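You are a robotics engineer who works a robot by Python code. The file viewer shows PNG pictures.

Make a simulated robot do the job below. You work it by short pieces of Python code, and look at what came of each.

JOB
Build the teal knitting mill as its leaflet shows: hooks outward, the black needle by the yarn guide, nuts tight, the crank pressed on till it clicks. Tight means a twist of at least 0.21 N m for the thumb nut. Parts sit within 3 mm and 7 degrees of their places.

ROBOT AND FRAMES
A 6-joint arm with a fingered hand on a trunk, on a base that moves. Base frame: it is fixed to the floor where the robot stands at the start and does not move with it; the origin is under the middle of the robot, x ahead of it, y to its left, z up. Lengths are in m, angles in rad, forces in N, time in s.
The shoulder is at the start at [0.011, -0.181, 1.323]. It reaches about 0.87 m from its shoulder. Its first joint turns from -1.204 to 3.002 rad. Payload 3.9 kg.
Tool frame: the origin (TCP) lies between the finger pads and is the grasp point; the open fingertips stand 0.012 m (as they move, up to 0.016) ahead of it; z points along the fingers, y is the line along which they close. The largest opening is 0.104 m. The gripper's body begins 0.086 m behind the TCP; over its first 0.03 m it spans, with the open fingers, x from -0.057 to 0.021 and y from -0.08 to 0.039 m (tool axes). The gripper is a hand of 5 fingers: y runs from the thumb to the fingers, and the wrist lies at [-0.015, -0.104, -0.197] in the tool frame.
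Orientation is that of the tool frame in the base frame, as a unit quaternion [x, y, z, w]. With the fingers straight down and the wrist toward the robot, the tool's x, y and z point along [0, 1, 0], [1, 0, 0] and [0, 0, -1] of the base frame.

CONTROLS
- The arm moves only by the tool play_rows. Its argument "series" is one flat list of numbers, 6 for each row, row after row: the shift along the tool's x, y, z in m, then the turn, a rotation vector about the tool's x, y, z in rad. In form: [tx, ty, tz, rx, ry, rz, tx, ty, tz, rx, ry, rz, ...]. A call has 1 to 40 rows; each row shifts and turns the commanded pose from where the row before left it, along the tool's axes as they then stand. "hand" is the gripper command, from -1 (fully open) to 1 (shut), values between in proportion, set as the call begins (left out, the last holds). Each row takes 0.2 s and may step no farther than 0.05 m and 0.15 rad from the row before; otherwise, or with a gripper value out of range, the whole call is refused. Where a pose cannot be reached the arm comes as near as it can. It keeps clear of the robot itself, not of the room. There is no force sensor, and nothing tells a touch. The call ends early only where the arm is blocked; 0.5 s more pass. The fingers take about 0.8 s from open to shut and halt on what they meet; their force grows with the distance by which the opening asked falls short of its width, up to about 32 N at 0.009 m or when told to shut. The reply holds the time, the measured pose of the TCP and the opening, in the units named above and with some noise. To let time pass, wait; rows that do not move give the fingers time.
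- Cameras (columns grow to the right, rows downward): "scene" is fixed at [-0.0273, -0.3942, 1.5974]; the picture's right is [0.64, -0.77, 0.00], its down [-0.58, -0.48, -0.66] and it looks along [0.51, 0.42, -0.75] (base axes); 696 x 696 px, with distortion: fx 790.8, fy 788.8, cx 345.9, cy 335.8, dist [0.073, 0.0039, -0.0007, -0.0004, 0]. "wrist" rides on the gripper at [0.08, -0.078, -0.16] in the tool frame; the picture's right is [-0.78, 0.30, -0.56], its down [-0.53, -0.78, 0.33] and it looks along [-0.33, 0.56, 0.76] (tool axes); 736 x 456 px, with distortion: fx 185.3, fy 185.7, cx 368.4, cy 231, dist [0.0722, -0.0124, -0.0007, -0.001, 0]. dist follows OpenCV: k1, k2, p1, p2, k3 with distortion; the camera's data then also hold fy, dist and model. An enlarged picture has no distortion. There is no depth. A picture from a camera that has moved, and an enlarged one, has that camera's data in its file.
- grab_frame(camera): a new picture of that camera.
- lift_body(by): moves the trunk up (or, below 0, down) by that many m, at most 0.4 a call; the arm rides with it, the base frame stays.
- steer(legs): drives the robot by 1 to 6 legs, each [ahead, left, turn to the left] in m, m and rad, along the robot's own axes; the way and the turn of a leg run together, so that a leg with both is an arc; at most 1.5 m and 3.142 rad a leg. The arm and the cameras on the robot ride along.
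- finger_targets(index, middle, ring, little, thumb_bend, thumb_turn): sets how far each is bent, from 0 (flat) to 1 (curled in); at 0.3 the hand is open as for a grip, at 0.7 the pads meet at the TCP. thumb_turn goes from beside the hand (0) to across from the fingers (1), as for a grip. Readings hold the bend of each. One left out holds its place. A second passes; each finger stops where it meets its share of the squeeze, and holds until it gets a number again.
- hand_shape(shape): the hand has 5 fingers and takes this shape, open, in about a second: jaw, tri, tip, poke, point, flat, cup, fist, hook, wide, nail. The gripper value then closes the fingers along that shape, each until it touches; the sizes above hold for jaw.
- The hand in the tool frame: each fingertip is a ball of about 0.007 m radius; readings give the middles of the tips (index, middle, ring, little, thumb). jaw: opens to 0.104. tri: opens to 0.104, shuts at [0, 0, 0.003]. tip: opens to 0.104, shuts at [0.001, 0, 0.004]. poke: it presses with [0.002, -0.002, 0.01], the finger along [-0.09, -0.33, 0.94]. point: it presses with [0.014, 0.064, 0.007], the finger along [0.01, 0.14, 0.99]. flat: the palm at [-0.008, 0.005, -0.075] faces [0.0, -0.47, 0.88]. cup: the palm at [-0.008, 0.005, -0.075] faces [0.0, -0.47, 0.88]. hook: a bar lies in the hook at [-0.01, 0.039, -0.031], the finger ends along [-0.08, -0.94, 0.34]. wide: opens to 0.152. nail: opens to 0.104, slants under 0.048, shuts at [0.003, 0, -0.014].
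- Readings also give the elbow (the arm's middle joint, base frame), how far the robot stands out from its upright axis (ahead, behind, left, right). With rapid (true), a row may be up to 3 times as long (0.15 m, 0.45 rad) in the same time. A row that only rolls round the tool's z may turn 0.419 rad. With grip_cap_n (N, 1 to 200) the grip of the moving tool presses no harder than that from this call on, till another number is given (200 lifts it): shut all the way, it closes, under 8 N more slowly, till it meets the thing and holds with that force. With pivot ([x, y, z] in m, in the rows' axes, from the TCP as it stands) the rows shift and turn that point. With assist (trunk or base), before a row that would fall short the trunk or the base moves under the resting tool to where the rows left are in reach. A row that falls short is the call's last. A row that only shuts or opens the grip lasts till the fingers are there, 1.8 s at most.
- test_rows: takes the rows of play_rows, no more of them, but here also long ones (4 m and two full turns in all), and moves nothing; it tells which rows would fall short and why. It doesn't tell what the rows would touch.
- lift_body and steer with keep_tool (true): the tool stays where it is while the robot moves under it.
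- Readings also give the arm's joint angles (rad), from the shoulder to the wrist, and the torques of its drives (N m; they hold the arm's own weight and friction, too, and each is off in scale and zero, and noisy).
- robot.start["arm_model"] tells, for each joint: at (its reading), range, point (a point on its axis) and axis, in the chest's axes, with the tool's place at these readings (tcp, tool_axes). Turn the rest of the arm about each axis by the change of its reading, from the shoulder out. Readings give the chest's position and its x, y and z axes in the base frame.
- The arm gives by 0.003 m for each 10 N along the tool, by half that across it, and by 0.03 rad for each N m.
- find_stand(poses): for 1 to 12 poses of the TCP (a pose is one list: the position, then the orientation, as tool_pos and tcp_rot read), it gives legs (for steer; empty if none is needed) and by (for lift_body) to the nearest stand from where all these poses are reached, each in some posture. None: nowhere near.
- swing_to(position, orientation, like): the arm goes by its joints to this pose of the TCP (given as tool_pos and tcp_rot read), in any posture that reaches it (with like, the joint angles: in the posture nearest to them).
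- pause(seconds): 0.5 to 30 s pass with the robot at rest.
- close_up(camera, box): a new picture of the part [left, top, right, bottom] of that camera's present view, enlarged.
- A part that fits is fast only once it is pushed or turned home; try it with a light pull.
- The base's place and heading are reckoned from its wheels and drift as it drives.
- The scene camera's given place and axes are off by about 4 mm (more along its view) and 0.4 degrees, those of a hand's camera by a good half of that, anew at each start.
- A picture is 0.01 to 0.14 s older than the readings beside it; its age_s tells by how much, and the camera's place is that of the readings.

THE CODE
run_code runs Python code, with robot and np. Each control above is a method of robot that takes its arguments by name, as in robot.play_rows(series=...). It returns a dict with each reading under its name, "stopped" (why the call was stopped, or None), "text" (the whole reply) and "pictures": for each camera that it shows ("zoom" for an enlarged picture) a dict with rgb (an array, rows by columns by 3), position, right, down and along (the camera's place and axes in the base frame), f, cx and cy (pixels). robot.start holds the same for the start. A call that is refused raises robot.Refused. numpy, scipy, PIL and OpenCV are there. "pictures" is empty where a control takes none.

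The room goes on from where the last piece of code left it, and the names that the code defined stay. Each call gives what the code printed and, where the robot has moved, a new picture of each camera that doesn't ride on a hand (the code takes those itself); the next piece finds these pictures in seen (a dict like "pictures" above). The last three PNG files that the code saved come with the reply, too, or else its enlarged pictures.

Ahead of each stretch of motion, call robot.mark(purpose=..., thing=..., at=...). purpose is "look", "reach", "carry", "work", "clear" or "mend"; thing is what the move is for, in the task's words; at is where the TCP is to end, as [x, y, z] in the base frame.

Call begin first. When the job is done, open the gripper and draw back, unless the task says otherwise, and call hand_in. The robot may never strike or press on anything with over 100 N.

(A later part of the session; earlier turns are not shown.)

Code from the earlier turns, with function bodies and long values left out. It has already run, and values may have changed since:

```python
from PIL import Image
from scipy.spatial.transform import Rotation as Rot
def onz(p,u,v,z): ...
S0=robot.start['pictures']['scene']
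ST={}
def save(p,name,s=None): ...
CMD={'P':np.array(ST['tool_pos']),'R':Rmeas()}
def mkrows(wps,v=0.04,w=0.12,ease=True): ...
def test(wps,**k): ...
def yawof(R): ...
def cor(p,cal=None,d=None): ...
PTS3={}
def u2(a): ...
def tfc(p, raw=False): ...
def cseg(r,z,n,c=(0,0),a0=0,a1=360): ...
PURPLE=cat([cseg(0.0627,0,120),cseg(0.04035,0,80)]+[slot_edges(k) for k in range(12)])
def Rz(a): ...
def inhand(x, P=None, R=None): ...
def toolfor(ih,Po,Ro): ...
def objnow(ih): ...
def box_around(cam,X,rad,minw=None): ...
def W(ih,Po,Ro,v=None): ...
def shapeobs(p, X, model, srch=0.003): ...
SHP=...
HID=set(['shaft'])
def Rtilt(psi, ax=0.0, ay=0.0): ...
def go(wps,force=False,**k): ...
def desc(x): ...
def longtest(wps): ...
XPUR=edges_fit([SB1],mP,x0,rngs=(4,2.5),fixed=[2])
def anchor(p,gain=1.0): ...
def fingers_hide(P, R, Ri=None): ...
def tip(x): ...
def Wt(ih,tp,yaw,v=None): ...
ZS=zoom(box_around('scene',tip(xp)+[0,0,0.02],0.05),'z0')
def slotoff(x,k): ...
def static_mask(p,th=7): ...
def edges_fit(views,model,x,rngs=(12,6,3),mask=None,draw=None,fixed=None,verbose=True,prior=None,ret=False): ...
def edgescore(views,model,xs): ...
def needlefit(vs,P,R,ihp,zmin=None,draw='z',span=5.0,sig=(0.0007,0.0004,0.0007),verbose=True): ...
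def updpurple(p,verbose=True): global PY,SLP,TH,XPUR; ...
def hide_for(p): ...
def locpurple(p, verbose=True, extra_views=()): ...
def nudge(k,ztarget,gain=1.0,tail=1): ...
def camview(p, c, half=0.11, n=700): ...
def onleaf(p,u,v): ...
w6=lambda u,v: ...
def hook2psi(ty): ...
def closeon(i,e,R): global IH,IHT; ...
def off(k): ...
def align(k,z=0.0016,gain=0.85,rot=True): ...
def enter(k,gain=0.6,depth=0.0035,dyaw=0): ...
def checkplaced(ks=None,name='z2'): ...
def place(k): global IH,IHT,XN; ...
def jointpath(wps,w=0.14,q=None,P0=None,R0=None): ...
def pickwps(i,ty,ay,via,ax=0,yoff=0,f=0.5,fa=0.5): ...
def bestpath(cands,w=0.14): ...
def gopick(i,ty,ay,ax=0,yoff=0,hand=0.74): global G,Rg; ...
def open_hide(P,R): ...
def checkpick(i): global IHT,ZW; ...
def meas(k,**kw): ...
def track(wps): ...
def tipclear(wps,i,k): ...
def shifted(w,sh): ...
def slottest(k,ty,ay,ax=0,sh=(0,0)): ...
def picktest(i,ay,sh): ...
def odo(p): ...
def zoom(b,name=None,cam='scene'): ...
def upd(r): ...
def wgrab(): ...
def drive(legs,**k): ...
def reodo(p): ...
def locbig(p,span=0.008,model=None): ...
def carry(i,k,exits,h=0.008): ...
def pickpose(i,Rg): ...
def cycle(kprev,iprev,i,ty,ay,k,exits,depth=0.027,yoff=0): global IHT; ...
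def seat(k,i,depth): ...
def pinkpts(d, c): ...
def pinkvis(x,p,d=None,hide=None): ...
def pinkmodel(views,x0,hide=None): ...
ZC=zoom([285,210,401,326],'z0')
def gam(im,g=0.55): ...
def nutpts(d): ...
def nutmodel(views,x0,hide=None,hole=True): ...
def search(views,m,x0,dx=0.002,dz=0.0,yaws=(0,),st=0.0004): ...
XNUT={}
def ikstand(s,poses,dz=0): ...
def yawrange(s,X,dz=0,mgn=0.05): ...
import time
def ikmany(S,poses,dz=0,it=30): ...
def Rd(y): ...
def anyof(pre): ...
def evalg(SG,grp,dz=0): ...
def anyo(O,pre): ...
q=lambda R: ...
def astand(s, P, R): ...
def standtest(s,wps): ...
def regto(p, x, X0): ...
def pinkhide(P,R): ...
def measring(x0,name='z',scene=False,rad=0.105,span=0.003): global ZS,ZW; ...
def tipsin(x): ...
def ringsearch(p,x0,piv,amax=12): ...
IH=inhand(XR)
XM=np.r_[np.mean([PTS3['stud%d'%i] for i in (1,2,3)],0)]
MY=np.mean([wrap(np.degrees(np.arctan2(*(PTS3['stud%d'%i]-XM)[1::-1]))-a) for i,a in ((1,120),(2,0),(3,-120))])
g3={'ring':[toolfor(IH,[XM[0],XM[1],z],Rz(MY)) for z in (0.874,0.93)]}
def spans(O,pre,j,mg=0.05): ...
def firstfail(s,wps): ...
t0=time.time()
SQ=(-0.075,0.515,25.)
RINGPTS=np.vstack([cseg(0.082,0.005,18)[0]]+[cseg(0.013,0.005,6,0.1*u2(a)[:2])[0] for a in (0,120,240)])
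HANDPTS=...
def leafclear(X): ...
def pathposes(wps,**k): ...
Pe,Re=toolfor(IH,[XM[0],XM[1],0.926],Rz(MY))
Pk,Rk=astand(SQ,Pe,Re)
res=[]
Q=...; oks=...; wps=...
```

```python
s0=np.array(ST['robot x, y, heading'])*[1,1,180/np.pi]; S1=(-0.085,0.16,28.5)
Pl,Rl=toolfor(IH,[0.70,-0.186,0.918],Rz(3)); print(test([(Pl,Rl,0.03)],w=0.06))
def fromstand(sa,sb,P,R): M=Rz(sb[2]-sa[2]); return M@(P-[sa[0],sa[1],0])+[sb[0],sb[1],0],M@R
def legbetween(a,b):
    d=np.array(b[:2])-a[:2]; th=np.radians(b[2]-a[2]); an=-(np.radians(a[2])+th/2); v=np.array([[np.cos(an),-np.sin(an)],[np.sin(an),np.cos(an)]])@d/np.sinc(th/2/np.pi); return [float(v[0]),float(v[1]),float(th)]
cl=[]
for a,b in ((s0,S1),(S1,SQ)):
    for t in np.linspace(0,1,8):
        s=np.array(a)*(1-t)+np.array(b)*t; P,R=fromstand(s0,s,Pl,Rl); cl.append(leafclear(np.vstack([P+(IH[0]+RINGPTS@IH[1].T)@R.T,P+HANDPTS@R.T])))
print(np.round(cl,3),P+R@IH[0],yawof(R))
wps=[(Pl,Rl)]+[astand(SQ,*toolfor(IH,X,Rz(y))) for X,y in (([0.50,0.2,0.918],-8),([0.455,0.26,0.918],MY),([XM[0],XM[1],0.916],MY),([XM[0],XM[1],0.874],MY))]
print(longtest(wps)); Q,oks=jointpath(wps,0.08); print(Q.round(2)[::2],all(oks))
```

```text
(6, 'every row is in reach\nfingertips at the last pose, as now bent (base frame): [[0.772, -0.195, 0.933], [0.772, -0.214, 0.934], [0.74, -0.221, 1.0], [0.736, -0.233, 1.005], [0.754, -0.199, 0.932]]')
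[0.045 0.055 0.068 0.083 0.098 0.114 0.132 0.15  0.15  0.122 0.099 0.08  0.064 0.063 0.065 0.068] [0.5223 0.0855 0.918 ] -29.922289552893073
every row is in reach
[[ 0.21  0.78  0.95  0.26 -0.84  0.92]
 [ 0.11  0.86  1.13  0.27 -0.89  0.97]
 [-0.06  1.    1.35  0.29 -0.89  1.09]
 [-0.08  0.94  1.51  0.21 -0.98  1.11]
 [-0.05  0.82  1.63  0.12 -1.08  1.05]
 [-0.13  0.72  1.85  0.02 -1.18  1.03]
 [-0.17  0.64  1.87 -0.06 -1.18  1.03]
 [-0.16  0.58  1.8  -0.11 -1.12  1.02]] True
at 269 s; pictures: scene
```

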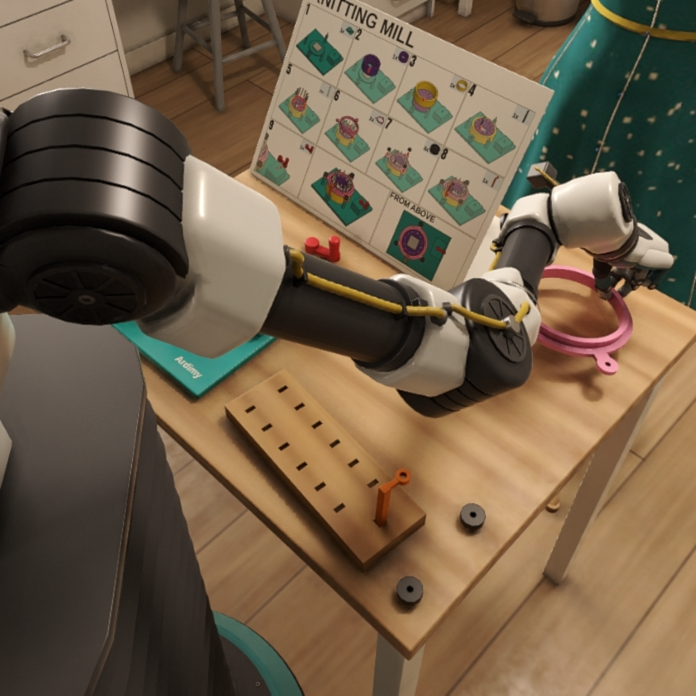

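```python
robot.mark(purpose='carry',thing='pink ring',at=[0.499,0.254,0.888])
go([(Pl,Rl,0.025)],w=0.06)
drive([legbetween(s0,S1),legbetween(S1,SQ)]); print(ST['fingertips'])
Wp=wgrab(); save(Wp,'z1')
ZW=zoom(box_around('wrist',objnow(IH)[:3]+0.03*(CMD['R']@[0.3,0.6,0]),0.105),None,'wrist')
x=ringsearch(ZW,objnow(IH),CMD['P']+[0,0,-0.004],6); L=tipsin(x)
```

```text
t 270.2 pos [0.7659, -0.2022, 0.9348] dP mm [-1.7 -0.8  1.7] dR deg [ 0.35 -0.49  0.08] yaw -11.6 w 0.0043 stop None chest z 1.3221
cam-tool [ 0.767  -0.2001  0.9339] minus cmd mm [-0.7  1.3  0.8] deg [ 0.27 -0.37 -0.03]
stopped None base [-0.0746  0.4978  0.4348]
t 273.9 pos [0.5792, 0.035, 0.9354] dP mm [-0.7  0.7  1. ] dR deg [ 0.08 -0.59  0.02] yaw -30.0 w 0.0033 stop None chest z 1.3228
[[0.0082, 0.0054, 0.0036], [-0.0101, 0.0082, 0.0024], [-0.025, -0.0043, -0.0656], [-0.0374, -0.0069, -0.071], [-0.0009, -0.0077, 0.0026]]
cam-tool [0.5797 0.0358 0.9353] minus cmd mm [-0.2  1.5  0.8] deg [ 0.14 -0.44 -0.03]
pos [0.5203 0.066  0.9106] yaw -11.48 tilt(x,y) [-4.56  6.42] [] ['210/236 med 0.24']
tips r [0.0755 0.0778 0.0616] ang [-10.3904 -24.1866 -17.0082] z [0.0134 0.0139 0.0133] tool-cmd [-0.2  1.5  0.8]
at 274 s; pictures: scene, z1.png, z0.png
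```

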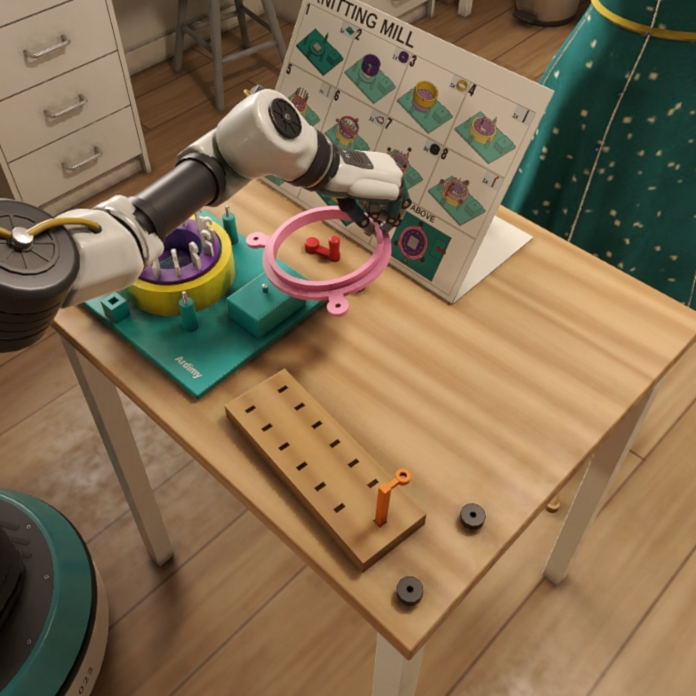

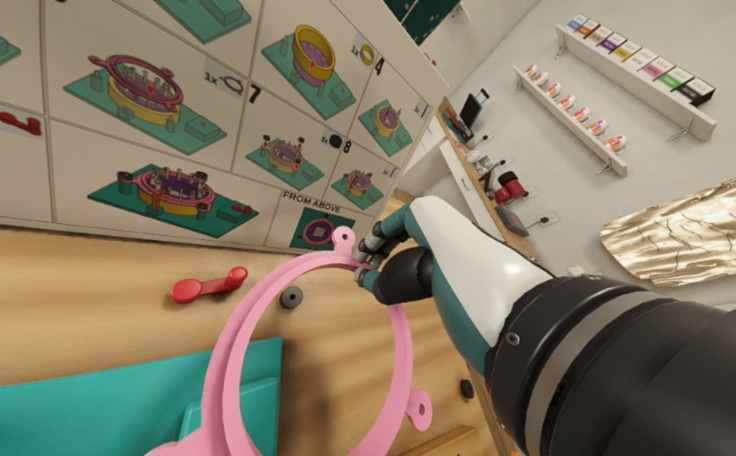

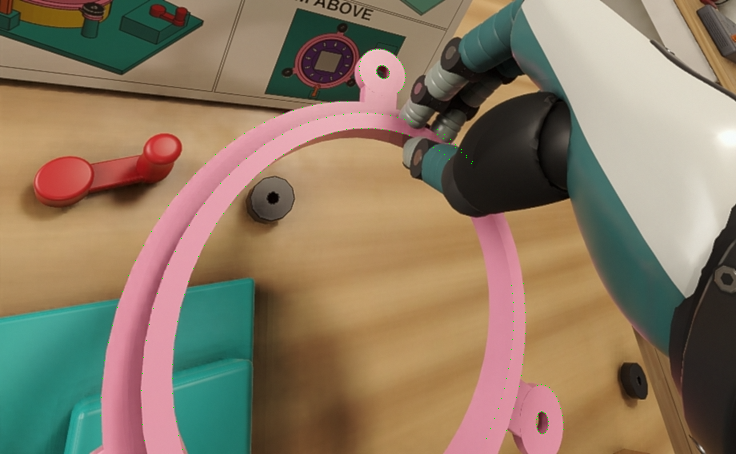

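```python
def ringscene(xw,span=0.012,name='z1'):
    global ZS
    ZS=zoom(box_around('scene',xw[:3],0.118),None); P,R=tfc(ZW); h=fingers_hide(P,R); m=pinkmodel([ZS],xw,h)
    xs=search([ZS],m,xw,span,0,(-1,0,1),st=0.001); m=pinkmodel([ZS],xs,h); 
    pr=lambda x:np.r_[(x[2]-xw[2])/0.0005,(x[3:5]-xw[3:5])/0.003]
    xs=edges_fit([ZS],m,xs,rngs=(7,5,3,2),prior=pr,draw='s'); Image.open('s0.png').save(name+'.png'); return xs
xs=ringscene(x); print((xs-x)*1e3)
regto(ZW,x,xs)
print('nut C seen',onz(cor(ZW),271.5,198,0.8135),XNUT['C'][:3])
```

```text
pos [0.5225 0.0762 0.9106] yaw -11.44 tilt(x,y) [-4.73  6.4 ] [] ['315/332 med 0.24']
[ 2.2674 10.1834 -0.0049  0.604  -2.8532  0.7518]
view correction [ 1.7 10.1  0.1  0.3 -2.8  0.9]
nut C seen [0.5846 0.0768 0.8135] [0.5862 0.0782 0.8129]
at 274 s; pictures: s0.png, z1.png
```

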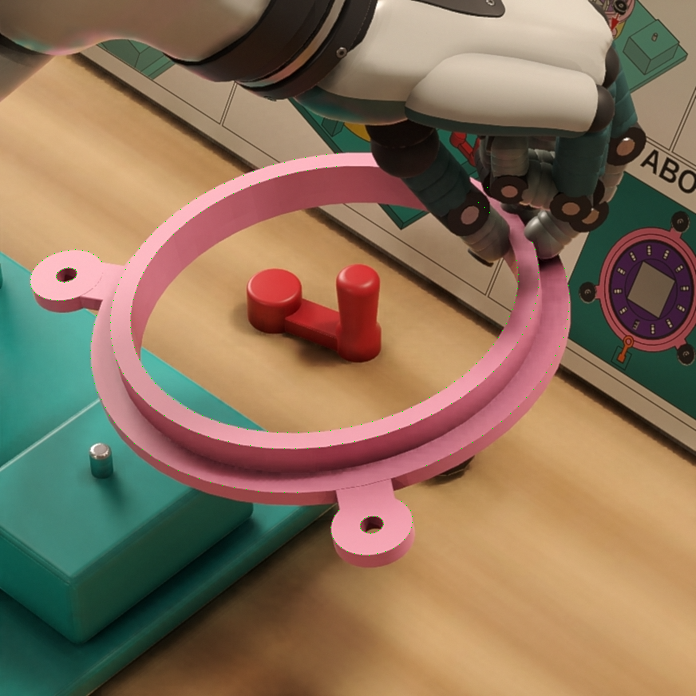

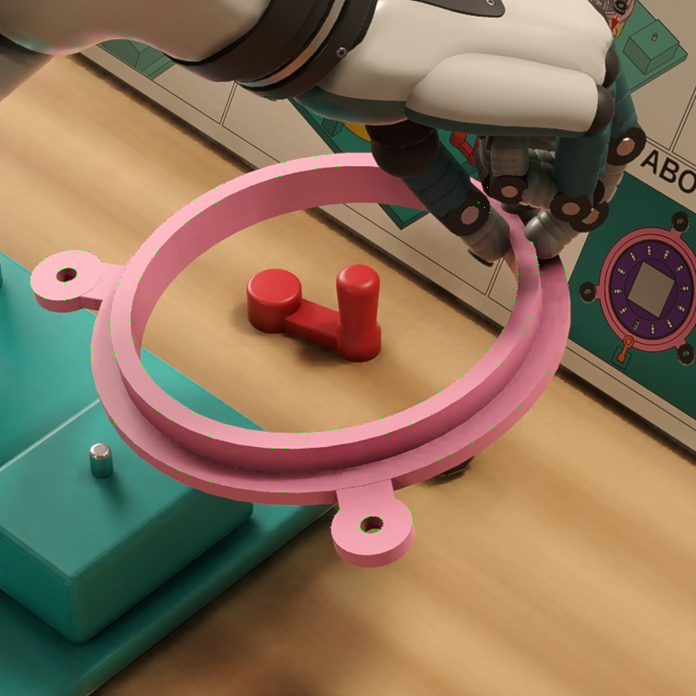

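```python
ZW['d'][3:5]=0; ZW['d'][2]=0; Pt,Rt=tfc(ZW,raw=True); ih=inhand(x,Pt,Rt); reodo(ZW)
Pt,Rt=tfc(ZW); XR=np.r_[Pt+Rt@ih[0],Rot.from_matrix(Rt@ih[1]).as_rotvec()]; anchor(ZW); IH=inhand(XR); print(desc(XR))
wps=[W(IH,[0.515,0.12,0.927],Rz(-10),0.025),W(IH,[0.485,0.21,0.929],Rz(-6),0.03),W(IH,[0.445,0.266,0.927],Rz(MY),0.025),W(IH,[XM[0],XM[1],0.920],Rz(MY),0.01)]
go(wps,w=0.06,tail=1); print(ST['fingertips'],ST['joint angles'])
ZW=zoom(box_around('wrist',objnow(IH)[:3]+0.03*(CMD['R']@[0.3,0.6,0]),0.115),None,'wrist')
x=ringsearch(ZW,objnow(IH),CMD['P']+[0,0,-0.004],5); L=tipsin(x)
xs=ringscene(x,0.003)
```

```text
odometry fix {'th': np.float64(0.6722327146757202), 't': array([0.0049, 0.0006, 0.    ])}
pos [0.5221 0.0761 0.9106] yaw -11.43 tilt(x,y) [-4.57  6.42]
t 277.5 pos [0.4974, 0.252, 0.9361] dP mm [-1.  -0.8 -0.2] dR deg [ 0.57 -0.34 -0.03] yaw -21.9 w 0.003 stop None chest z 1.3228
[[0.0083, 0.0058, 0.0045], [-0.0101, 0.0082, 0.0024], [-0.025, -0.0043, -0.0656], [-0.0374, -0.0069, -0.071], [-0.0001, -0.0074, 0.0017]] [-0.126, 0.731, 0.0, 1.936, 0.141, -1.335, 1.101]
pos [0.4343 0.2785 0.9185] yaw -4.49 tilt(x,y) [-0.84  1.48] [] ['223/244 med 0.22']
tips r [0.0755 0.0777 0.0616] ang [-10.1308 -24.0183 -16.4646] z [0.0129 0.0139 0.0148] tool-cmd [-0.   1.4  0.5]
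pos [0.4335 0.2778 0.9182] yaw -4.37 tilt(x,y) [-0.92  1.59] [] ['323/338 med 0.25']
at 278 s; pictures: scene, z0.png, s0.png, z1.png
```

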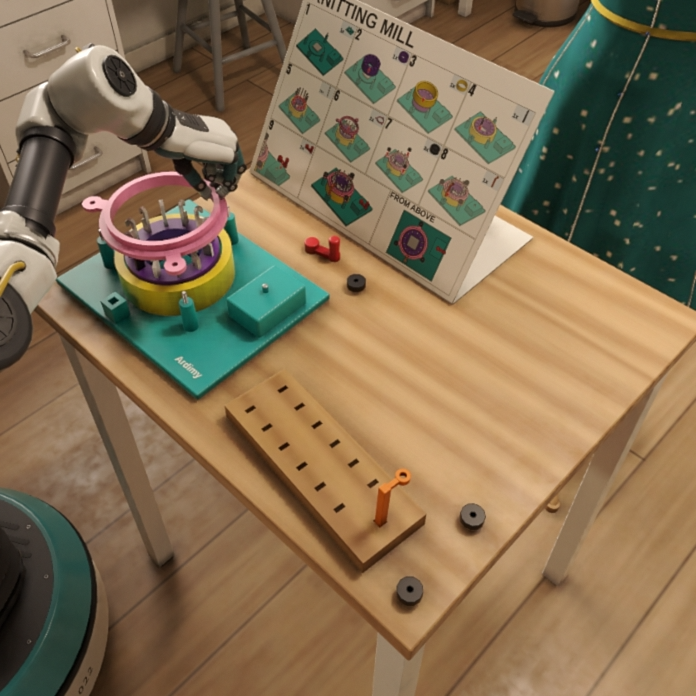

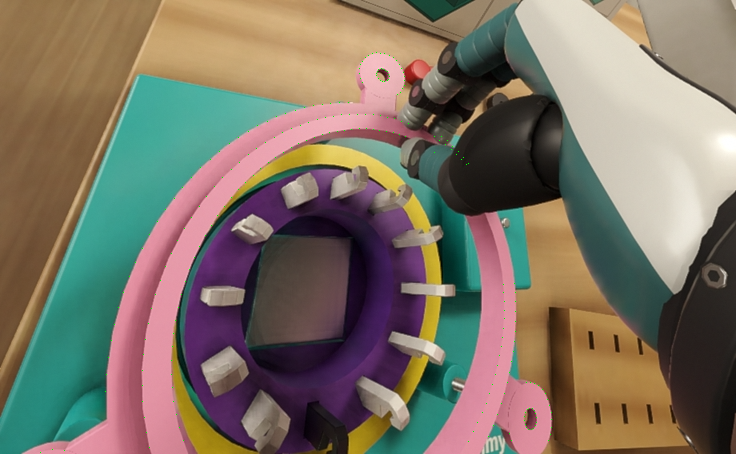

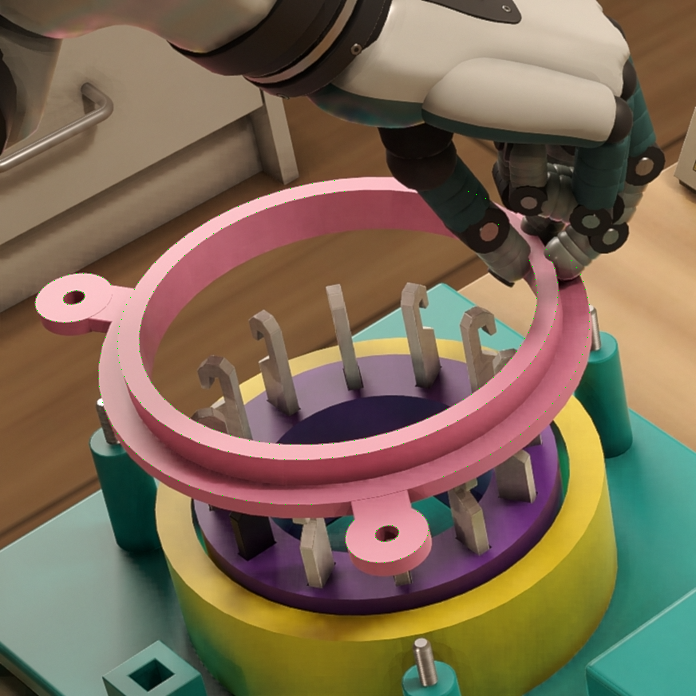

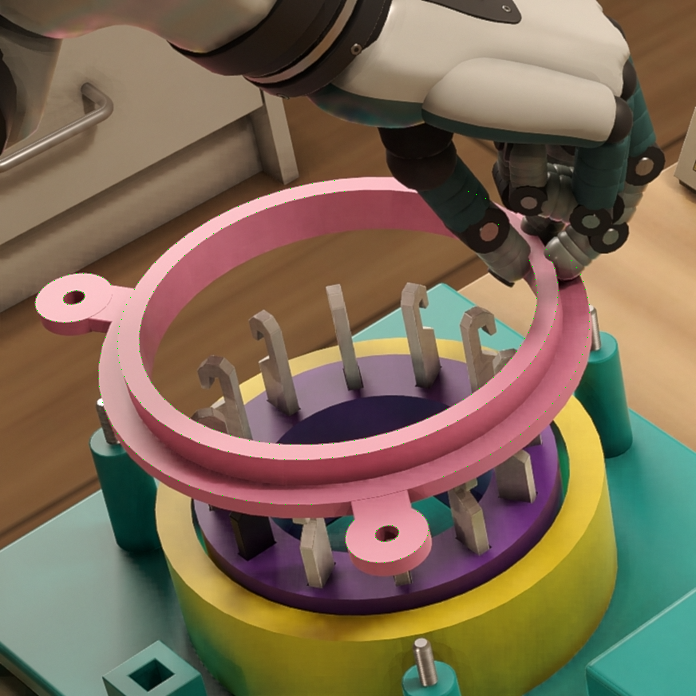

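```python
def holes(x):
    R=Rot.from_rotvec(x[3:6]).as_matrix(); o=np.array([x[:3]+R@(0.1*u2(a))-PTS3['stud%d'%i] for i,a in ((1,120),(2,0),(3,-120))]); print('holes minus stud tops (mm)',(o*1e3).round(1).tolist()); return o
def ringmeas(new=True,amax=3):
    global ZW,ZS,XR,IH
    x0=objnow(IH)
    if new:
        ZW=zoom(box_around('wrist',x0[:3]+0.03*(CMD['R']@[0.3,0.6,0]),0.105),None,'wrist'); ZS=zoom(box_around('scene',x0[:3],0.118),None)
    X,T=PURPLE; R0=Rot.from_rotvec(XPUR[3:6]).as_matrix(); X,T=XPUR[:3]+X@R0.T,T@R0.T
    C=cor(ZW)['position']; v=np.ones(len(X),bool)
    for zz in (0,0.018):
        Y=X+(C-X)*((x0[2]+zz-X[:,2])/(C[2]-X[:,2]))[:,None]; v&=np.linalg.norm(Y[:,:2]-x0[:2],axis=1)<0.064
    locbig(ZW,0.002,(X[v],T[v]))
    xw=ringsearch(ZW,x0,CMD['P']+[0,0,-0.004],amax)
    h=fingers_hide(*tfc(ZW)); m=pinkmodel([ZS,ZW],xw,h); x1=edges_fit([ZS],m,xw,rngs=(7,5,3,2),prior=lambda x:np.r_[(x[2]-xw[2])/0.0003,(x[3:5]-xw[3:5])/0.003])
    XR=edges_fit([ZS,ZW],m,(x1+xw)/2,rngs=(4,3,2),draw='z'); tipsin(XR); IH=inhand(XR); return holes(XR)
IH=inhand(x); o=ringmeas(False)
```

```text
locbig [-0.   0.5 -1.8  0.7 -0.3  0.4] inliers 0.73
pos [0.4344 0.2791 0.9167] yaw -4.47 tilt(x,y) [-0.83  1.43] [] ['222/244 med 0.22']
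pos [0.4343 0.2791 0.9169] yaw -4.32 tilt(x,y) [-0.91  1.49] [] ['318/337 med 0.24']
pos [0.4343 0.2791 0.9168] yaw -4.36 tilt(x,y) [-0.92  1.48] [] ['320/337 med 0.25', '220/239 med 0.25']
tips r [0.0755 0.0778 0.0616] ang [-10.2557 -24.1339 -16.5878] z [0.0127 0.0136 0.0146] tool-cmd [ 0.   2.  -1.4]
holes minus stud tops (mm) [[3.2, 3.9, 36.1], [0.8, 0.9, 41.0], [-0.7, 4.6, 40.2]]
at 278 s; pictures: z0.png, z1.png
```

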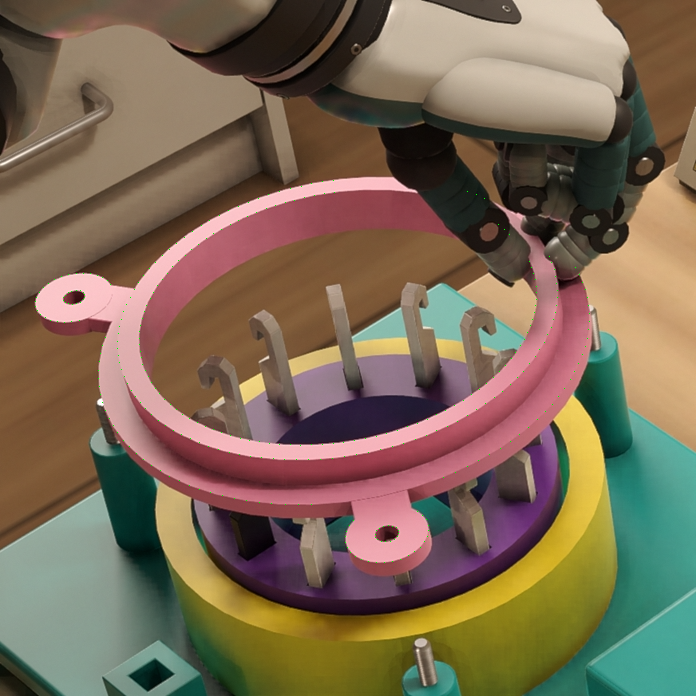

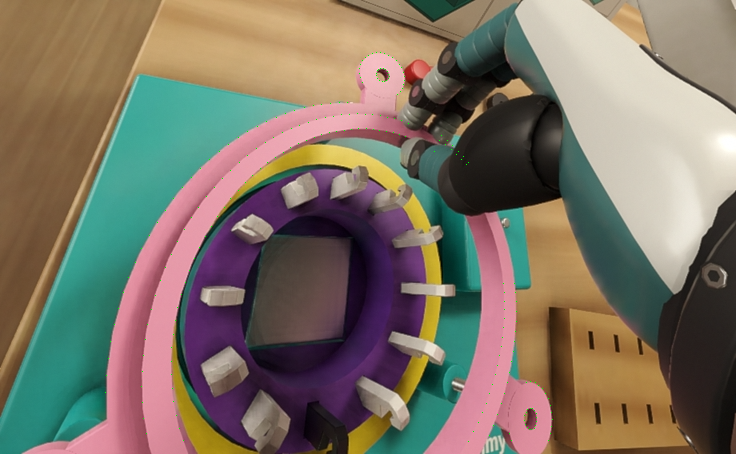

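```python
RT_=Rot.from_rotvec(np.radians(0.4)*u2(-18-90)).as_matrix()@Rz(MY); print(RT_[:,2])
go([W(IH,[XM[0],XM[1],0.907],RT_,0.006),W(IH,[XM[0],XM[1],0.887],RT_,0.008),W(IH,[XM[0],XM[1],0.882],RT_,0.005)],ease=False,tail=1)
o=ringmeas()
```

```text
[-0.0066  0.0022  1.    ]
t 279.2 pos [0.4987, 0.2495, 0.9006] dP mm [ 0.6 -1.1  0.3] dR deg [-0.14 -0.46 -0.07] yaw -20.7 w 0.003 stop None chest z 1.3228
locbig [-0.5  0.5 -0.9  0.7 -0.5 -0.1] inliers 0.63
pos [0.4336 0.2744 0.8808] yaw -3.21 tilt(x,y) [-0.41  0.83] [] ['216/229 med 0.24']
pos [0.4337 0.2747 0.881 ] yaw -3.14 tilt(x,y) [-0.56  0.88] [] ['321/340 med 0.24']
pos [0.4335 0.2745 0.8812] yaw -3.15 tilt(x,y) [-0.47  0.87] [] ['320/340 med 0.24', '212/223 med 0.26']
tips r [0.0755 0.0778 0.0616] ang [-10.2464 -24.1267 -16.5813] z [0.0125 0.0134 0.0144] tool-cmd [ 0.2  0.7 -1.9]
holes minus stud tops (mm) [[0.5, -1.6, 1.8], [0.1, -1.6, 4.5], [0.2, -1.2, 4.2]]
at 279 s; pictures: scene, z0.png, z1.png
```

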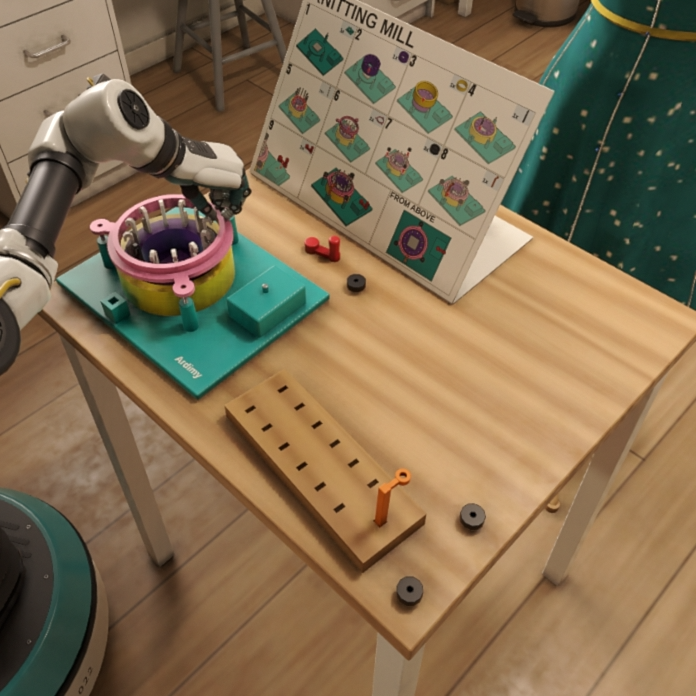

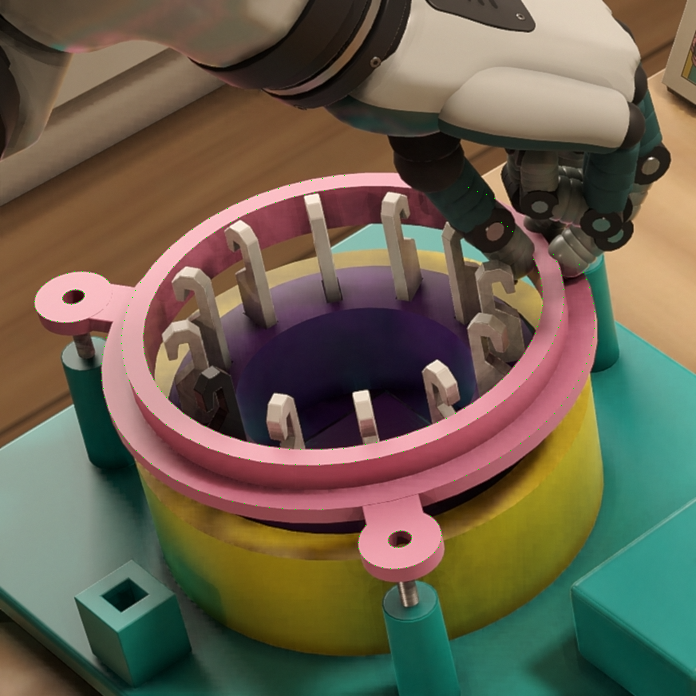

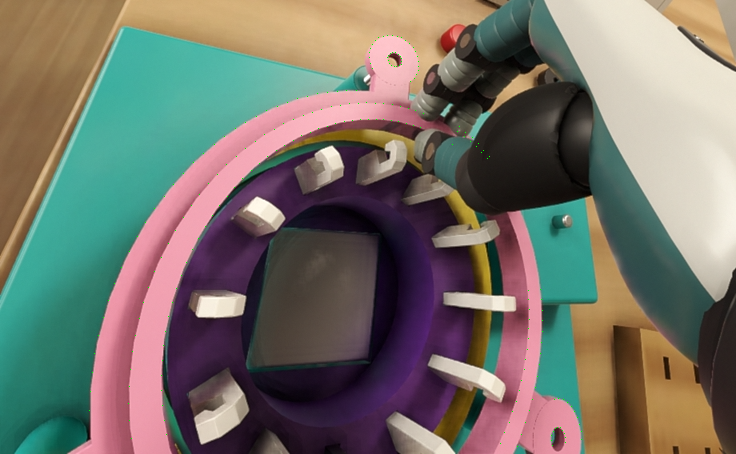

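```python
def ringmove(z,gain=0.7,rg=0.8,v=0.003):
    R0=Rot.from_rotvec(XR[3:6]); dR=Rot.from_rotvec((Rot.from_matrix(RT_)*R0.inv()).as_rotvec()*rg); p=XR[:3]+gain*(XM-XR[:3]); p[2]=z
    go([W(IH,p,(dR*R0).as_matrix(),v)],ease=False,tail=1)
ringmove(0.8797); o=ringmeas()
```

```text
t 279.8 pos [0.4979, 0.2508, 0.9001] dP mm [-0.1 -0.7  1.6] dR deg [ 0.16 -0.61 -0.12] yaw -20.7 w 0.003 stop None chest z 1.3228
locbig [-1.2  0.6 -1.   0.7 -0.4 -0.1] inliers 0.62
pos [0.4338 0.2761 0.8801] yaw -3.21 tilt(x,y) [-0.55  0.04] [] ['213/222 med 0.24']
pos [0.434  0.2763 0.8804] yaw -3.13 tilt(x,y) [-0.72  0.12] [] ['323/339 med 0.24']
pos [0.4338 0.2762 0.8805] yaw -3.14 tilt(x,y) [-0.65  0.12] [] ['323/339 med 0.25', '210/221 med 0.25']
tips r [0.0755 0.0777 0.0616] ang [-10.2339 -24.1191 -16.5697] z [0.0125 0.0134 0.0144] tool-cmd [ 0.5  1.2 -0.9]
holes minus stud tops (mm) [[0.7, 0.1, 2.1], [0.4, 0.1, 4.0], [0.5, 0.4, 2.2]]
at 280 s; pictures: scene, z0.png, z1.png
```

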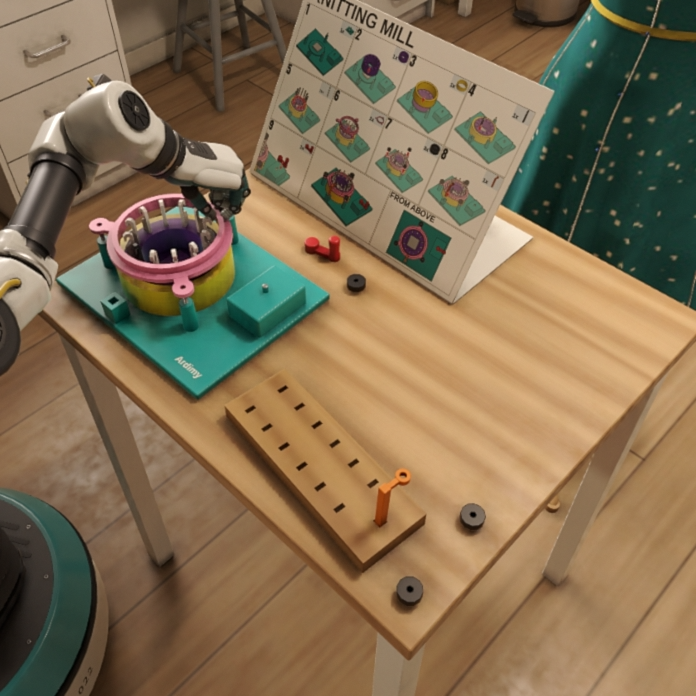

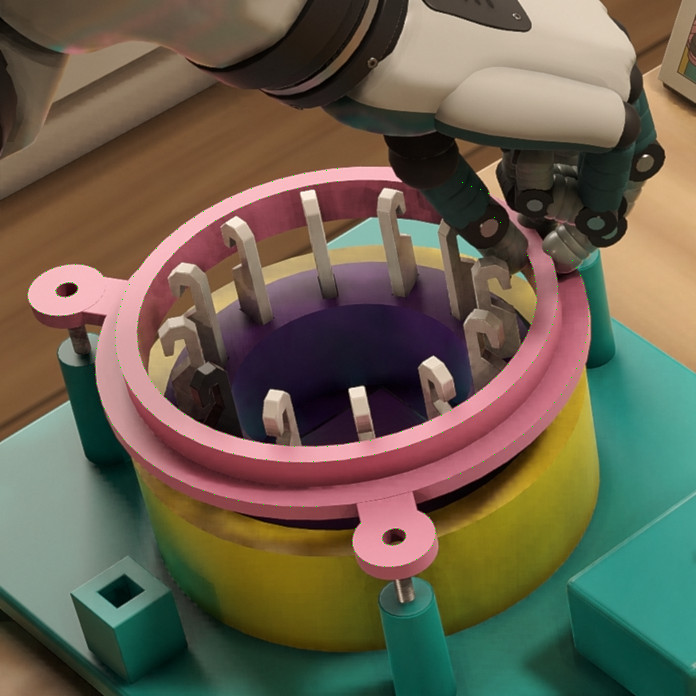

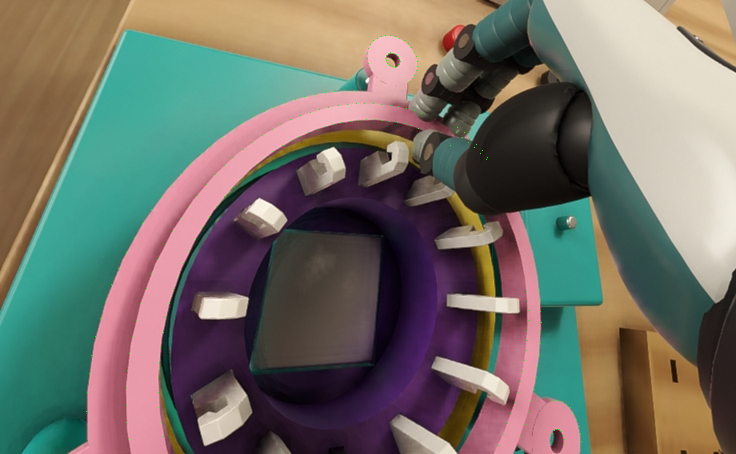

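```python
go([(CMD['P']+[-0.0003,-0.0001,-0.007],None,0.0025)],ease=False,tail=1); o=ringmeas()
```

```text
t 280.8 pos [0.4976, 0.2503, 0.8907] dP mm [-0.1 -1.1 -0.8] dR deg [-0.   -0.58 -0.13] yaw -20.7 w 0.0029 stop None chest z 1.3228
locbig [-0.1  1.  -0.8  0.6 -0.5 -1.6] inliers 0.59
pos [0.4337 0.2753 0.872 ] yaw -3.11 tilt(x,y) [-0.54  0.13] [] ['208/226 med 0.24']
pos [0.4337 0.2752 0.8722] yaw -3.00 tilt(x,y) [-0.7   0.18] [] ['310/340 med 0.24']
pos [0.4337 0.2753 0.8721] yaw -3.01 tilt(x,y) [-0.67  0.17] [] ['311/340 med 0.25', '208/221 med 0.25']
tips r [0.0754 0.0776 0.0612] ang [-10.1743 -24.0867 -16.8429] z [0.0128 0.0136 0.0146] tool-cmd [ 0.7  0.7 -2. ]
holes minus stud tops (mm) [[0.4, -0.9, -6.3], [0.2, -0.6, -4.3], [0.6, -0.6, -6.1]]
at 281 s; pictures: scene, z0.png, z1.png
```

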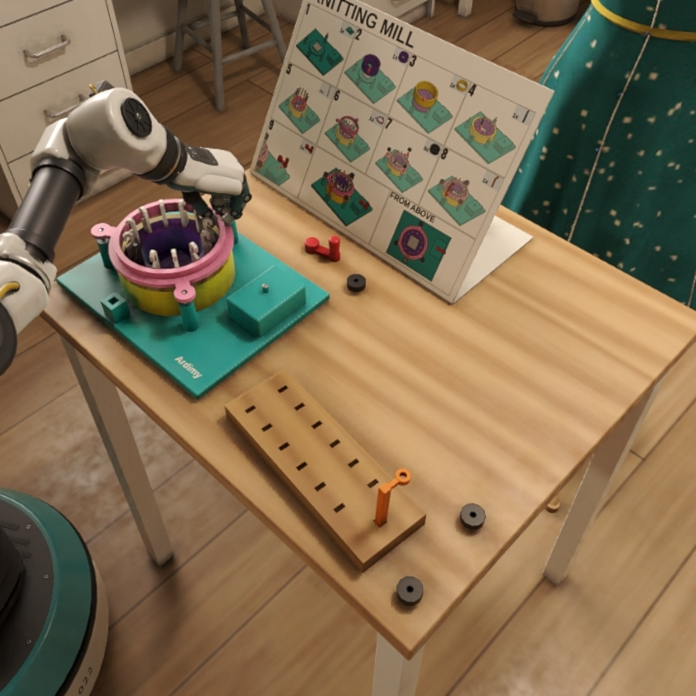

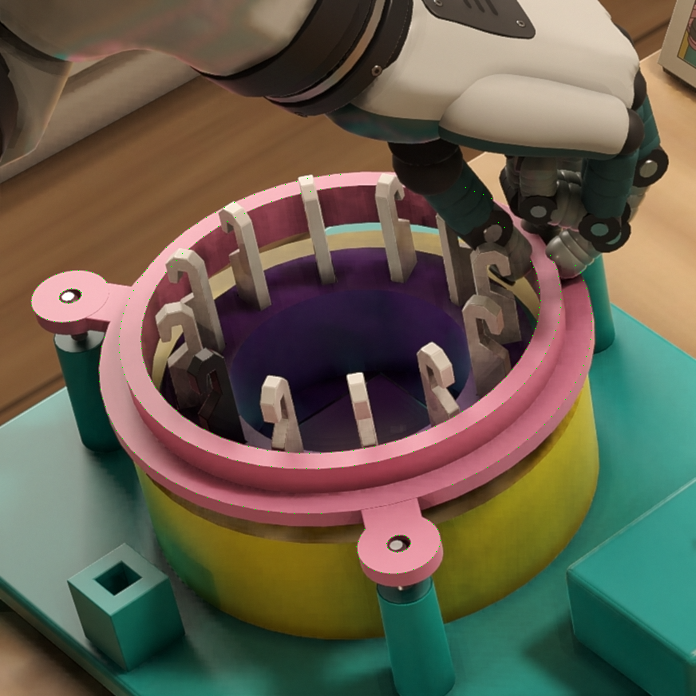

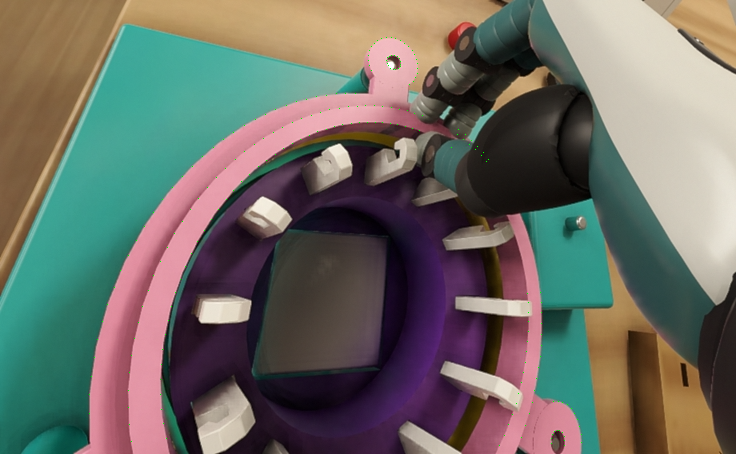

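```python
robot.mark(purpose='clear',thing='pink ring',at=(CMD['P']+[0,0,0.045]).tolist())
t=u2(-20+90)
go([(CMD['P']+0.0006*t+0.0005*u2(-20),None)],hand=0.8,tail=2,ease=False); print(ST['fingertips'])
ZS=zoom(box_around('scene',[XM[0],XM[1],0.865],0.118),'z0')
```

```text
t 282.4 pos [0.4985, 0.2499, 0.8923] dP mm [ 0.2 -1.9  0.8] dR deg [ 0.09 -0.51 -0.12] yaw -20.7 w 0.0108 stop None chest z 1.3228
[[0.0098, 0.0121, 0.004], [-0.0089, 0.0118, 0.0043], [-0.0253, -0.0074, -0.0576], [-0.0367, -0.0083, -0.0627], [0.0002, -0.0125, 0.002]]
at 282 s; pictures: scene, z0.png
```

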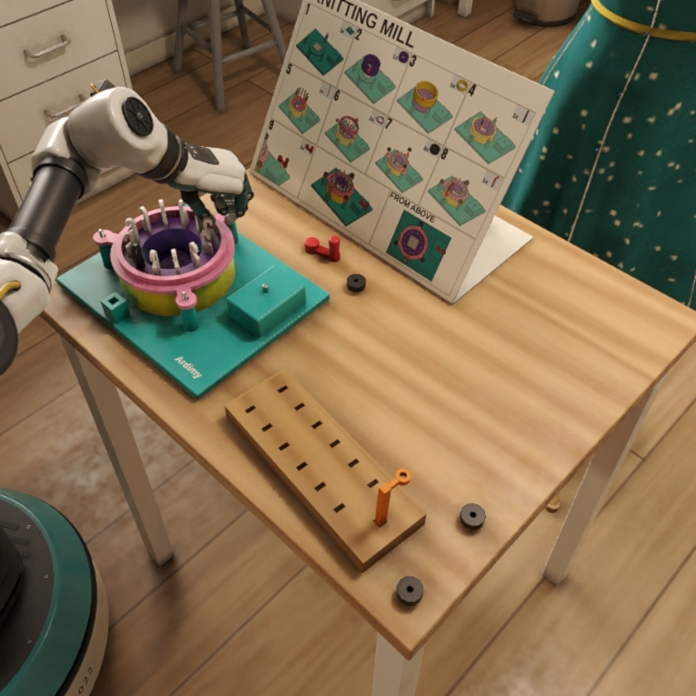

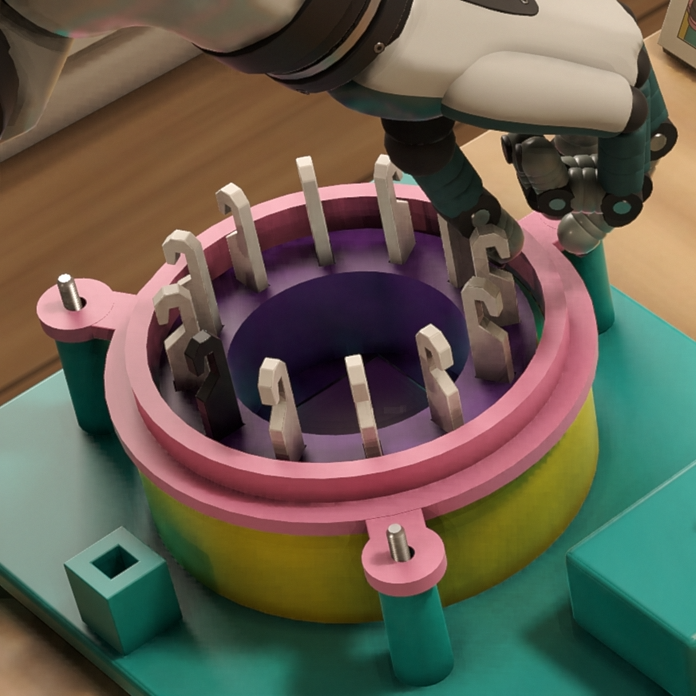

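```python
print('plate corner',onz(cor(ZC),268,505,0.8138),onz(cor(ZC),0,322,0.8138),'gearbox corner',onz(cor(ZC),122,458,0.848))
x0=np.r_[XM[:2],0.860,0,0,np.radians(MY)]; m=pinkmodel([ZS],x0,fingers_hide(*tfc(ZW))); xr=edges_fit([ZS],m,x0,rngs=(7,5,3,2),prior=lambda x:(x[:2]-XM[:2])/0.0004); holes(xr)
for i in (1,3):
    uv,sh,q_=shapeobs(ZS,PTS3['stud%d'%i],SHP['stud%d'%i],0.0015); print(i,sh*1e3,q_)
NUT0=np.r_[XNUT['C'][:2],0.8135]
for y in (7.2,-22.8):
    R=Rtilt(y,-3); P=CMD['P']
    wps=[(P+[0.001,0,0.012],None,0.006),(P+[0.003,0,0.036],None,0.015),(np.array([0.535,0.19,0.925]),R,0.04),(NUT0+[-0.008,0.012,0.06],R,0.04),(NUT0+[0,0,0.018],R,0.025),(NUT0,R,0.01),(NUT0+[-0.005,0.005,0.06],R),(np.array([0.52,0.2,0.94]),Rtilt(20,-3)),(np.array([0.45,0.32,0.94]),Rtilt(55,-3)),(PTS3['stud1']+[0,0,0.03],Rtilt(79,-3)),(PTS3['stud1']+[0,0,0.003],Rtilt(79,-3)),(PTS3['stud1']+[0,0,0.003],Rtilt(35,-3)),(PTS3['stud1']+[0,0,0.003],Rtilt(-10,-3))]
    print(y,longtest([(w[0],CMD['R'] if w[1] is None else w[1]) for w in wps])); Q,oks=jointpath(wps); print(Q[::4].round(2),all(oks))
```

```text
plate corner [0.5411 0.0887 0.8138] [0.5463 0.177  0.8138] gearbox corner [0.5065 0.1014 0.848 ]
pos [0.4338 0.2753 0.8593] yaw -3.08 tilt(x,y) [0.03 0.02] [] ['307/340 med 0.24']
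holes minus stud tops (mm) [[0.6, -0.9, -18.3], [0.4, -0.8, -18.3], [0.6, -0.6, -18.4]]
1 [-0.066   0.0382  0.    ] 0.04041415865894813
3 [-0.1197  0.0614  0.    ] 0.02999901846457281
7.2 would fall short: row 8, 9, 10, 12, 13 (row 8: the arm can't take that pose from this posture; short by 0.01 m and 0.017 rad; another posture of the arm reaches the last pose; with assist the robot looks for a place from which the rows are in reach)
[[-0.14  0.67  1.82  0.12 -1.2   1.06]
 [-0.12  0.72  1.87  0.18 -1.26  1.07]
 [-0.26  1.04  1.77  0.53 -0.87  0.82]
 [-0.06  1.    1.34  0.91 -0.7   0.18]
 [ 0.28  0.84  0.85  1.06 -0.67 -0.35]
 [-0.07  1.03  1.34  1.01 -0.69  0.08]
 [-0.7   1.56  1.8   0.78 -0.25  0.77]
 [-0.81  1.74  1.97  0.92 -0.08  0.43]
 [-1.15  2.17  1.97  1.45  0.34 -0.18]
 [-1.15  2.37  2.1   2.47  0.62 -0.58]
 [-1.15  2.57  2.16  2.86  0.96 -0.31]
 [-1.15  2.57  2.19  2.86  1.13  0.11]] False
-22.8 would fall short: row 8, 9, 10, 12, 13 (row 8: the arm can't take that pose from this posture; short by 0.007 m and 0.035 rad; another posture of the arm reaches the last pose; with assist the robot looks for a place from which the rows are in reach)
[[-0.14  0.67  1.82  0.12 -1.2   1.06]
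 [-0.12  0.72  1.87  0.18 -1.26  1.07]
 [-0.07  0.85  1.62  0.27 -1.11  1.02]
 [ 0.13  0.79  1.13  0.35 -0.81  0.74]
 [ 0.15  0.78  1.08  0.34 -0.78  0.71]
 [-0.2   1.04  1.55  0.63 -0.76  0.65]
 [-0.7   1.56  1.8   0.78 -0.25  0.77]
 [-0.81  1.74  1.97  0.92 -0.08  0.43]
 [-1.15  2.17  1.97  1.45  0.34 -0.18]
 [-1.15  2.37  2.1   2.47  0.62 -0.58]
 [-1.15  2.57  2.16  2.86  0.96 -0.31]
 [-1.15  2.57  2.19  2.86  1.13  0.11]] False
at 282 s; pictures: scene
```

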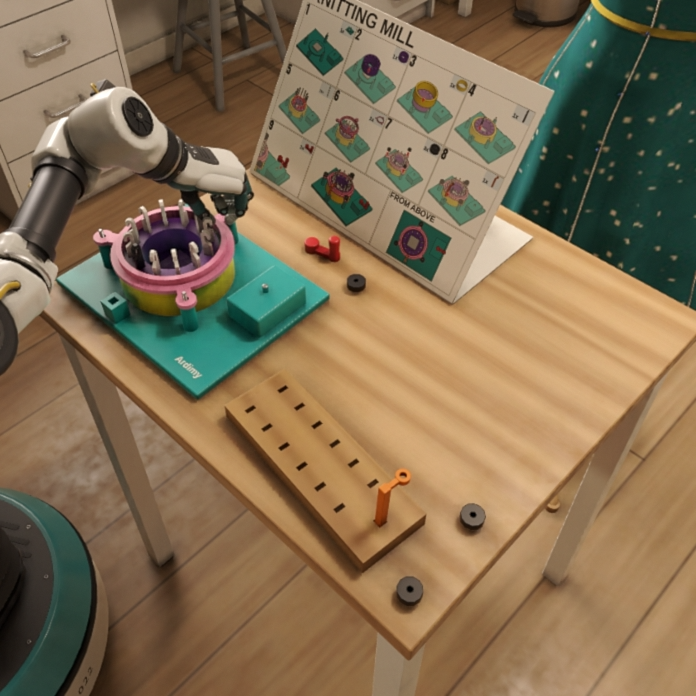

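```python
HID|={'stud1','stud2','stud3'}-{'stud1','stud2','stud3'}
P=CMD['P']; go([(P+[0.001,0,0.010],None,0.005),(P+[0.003,0,0.034],None,0.012)],ease=False)
robot.mark(purpose='reach',thing='thumb nut',at=NUT0.tolist())
R=Rtilt(-22.8,-3)
go([(np.array([0.535,0.19,0.922]),R,0.04),(NUT0+[-0.008,0.010,0.06],R,0.04),(NUT0+[0,0,0.016],R,0.022)],hand=0.30); print(ST['fingertips'])
def measnut(x0,yaws=range(-15,15,3),span=0.003,zs=0.0012,scene=False,fixz=None,name='z'):
    global ZW,ZS
    ZW=zoom(box_around('wrist',x0[:3],0.035),None,'wrist'); P,R=tfc(ZW); h=nuthide(P,R); vs=[ZW]
    m=nutmodel(vs,x0,h); x=search(vs,m,x0,span,zs,yaws); m=nutmodel(vs,x,h)
    return edges_fit(vs,m,x,rngs=(6,4,2.5),fixed=[3,4],draw=name)
def nuthide(P,R):
    tp=np.array(ST['fingertips']); caps=[]
    for t,dd in ((tp[0],1),(tp[1],1),(tp[4],-1)):
        if t[2]<-0.03: continue
        if dd>0: a=np.array([t[0],0.6*t[1]+0.017,-0.008]); b=np.array([t[0],0.3*t[1]+0.033,-0.028]); c=np.array([t[0],0.04,-0.075]); caps+=[(t,a,0.0085),(a,b,0.01),(b,c,0.012)]
        else: a=np.array([t[0],0.75*t[1]-0.016,-0.015]); b=np.array([-0.003,0.4*t[1]-0.036,-0.05]); caps+=[(t,a,0.0085),(a,b,0.0115),(b,np.array([-0.005,-0.04,-0.09]),0.018)]
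    caps.append((np.array([-0.018,0.015,-0.085]),np.array([-0.015,-0.1,-0.19]),0.042))
    def h(q,X):
        c=R.T@(q['position']-P); Y=(X-P)@R; d=c-Y; d/=np.linalg.norm(d,axis=1)[:,None]; s=np.arange(0,min(0.3,np.linalg.norm(c)-0.05),0.002); Q=Y[:,None]+s[None,:,None]*d[:,None]; out=np.zeros(len(X),bool)
        for a,b,r in (caps if q['position'][2]>1.4 else caps[:-1]):
            t=np.clip((Q-a)@(b-a)/((b-a)@(b-a)),0,1); out|=(np.linalg.norm(Q-a-t[...,None]*(b-a),axis=2)<r).any(1)
        return out
    return h
def nuttips(x):
    P,R=tfc(ZW); tp=np.array(ST['fingertips'])[[0,1,4]]; Rr=Rot.from_rotvec(x[3:6]).as_matrix(); L=(P+tp@R.T-x[:3])@Rr
    print('nut top in tool (mm)',(R.T@(x[:3]-P)*1e3).round(1),'tips r',(np.linalg.norm(L[:,:2],axis=1)*1e3).round(1),'ang',np.degrees(np.arctan2(L[:,1],L[:,0])).round(0),'z',(L[:,2]*1e3).round(1),'tool-cmd',((P-CMD['P'])*1e3).round(1)); return R.T@(x[:3]-P)
x=measnut(np.r_[NUT0,XNUT['C'][3:6]],yaws=(0,)); e=nuttips(x)
```

```text
t 284.1 pos [0.5014, 0.2511, 0.9251] dP mm [ 0.1 -0.7 -0.4] dR deg [ 0.25 -0.54 -0.12] yaw -20.7 w 0.0108 stop None chest z 1.3228
t 287.3 pos [0.5863, 0.0754, 0.8298] dP mm [ 0.1 -2.8  0.3] dR deg [ 0.23 -0.35 -0.19] yaw -23.0 w 0.0377 stop None chest z 1.322
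[[0.0084, 0.0256, 0.0031], [-0.0083, 0.0255, 0.0042], [-0.0248, -0.0068, -0.0556], [-0.036, -0.0089, -0.0623], [-0.0003, -0.0267, 0.0019]]
pos [0.5851 0.0764 0.8131] yaw 7.33 tilt(x,y) [0. 0.] [] ['92/109 med 0.22']
nut top in tool (mm) [-2.  -2.3 15.6] tips r [29.1 27.9 25.1] ang [-10. -44. 146.] z [14.1 12.9 12.4] tool-cmd [ 1.  -0.7 -0.6]
at 287 s; pictures: scene, z0.png
```

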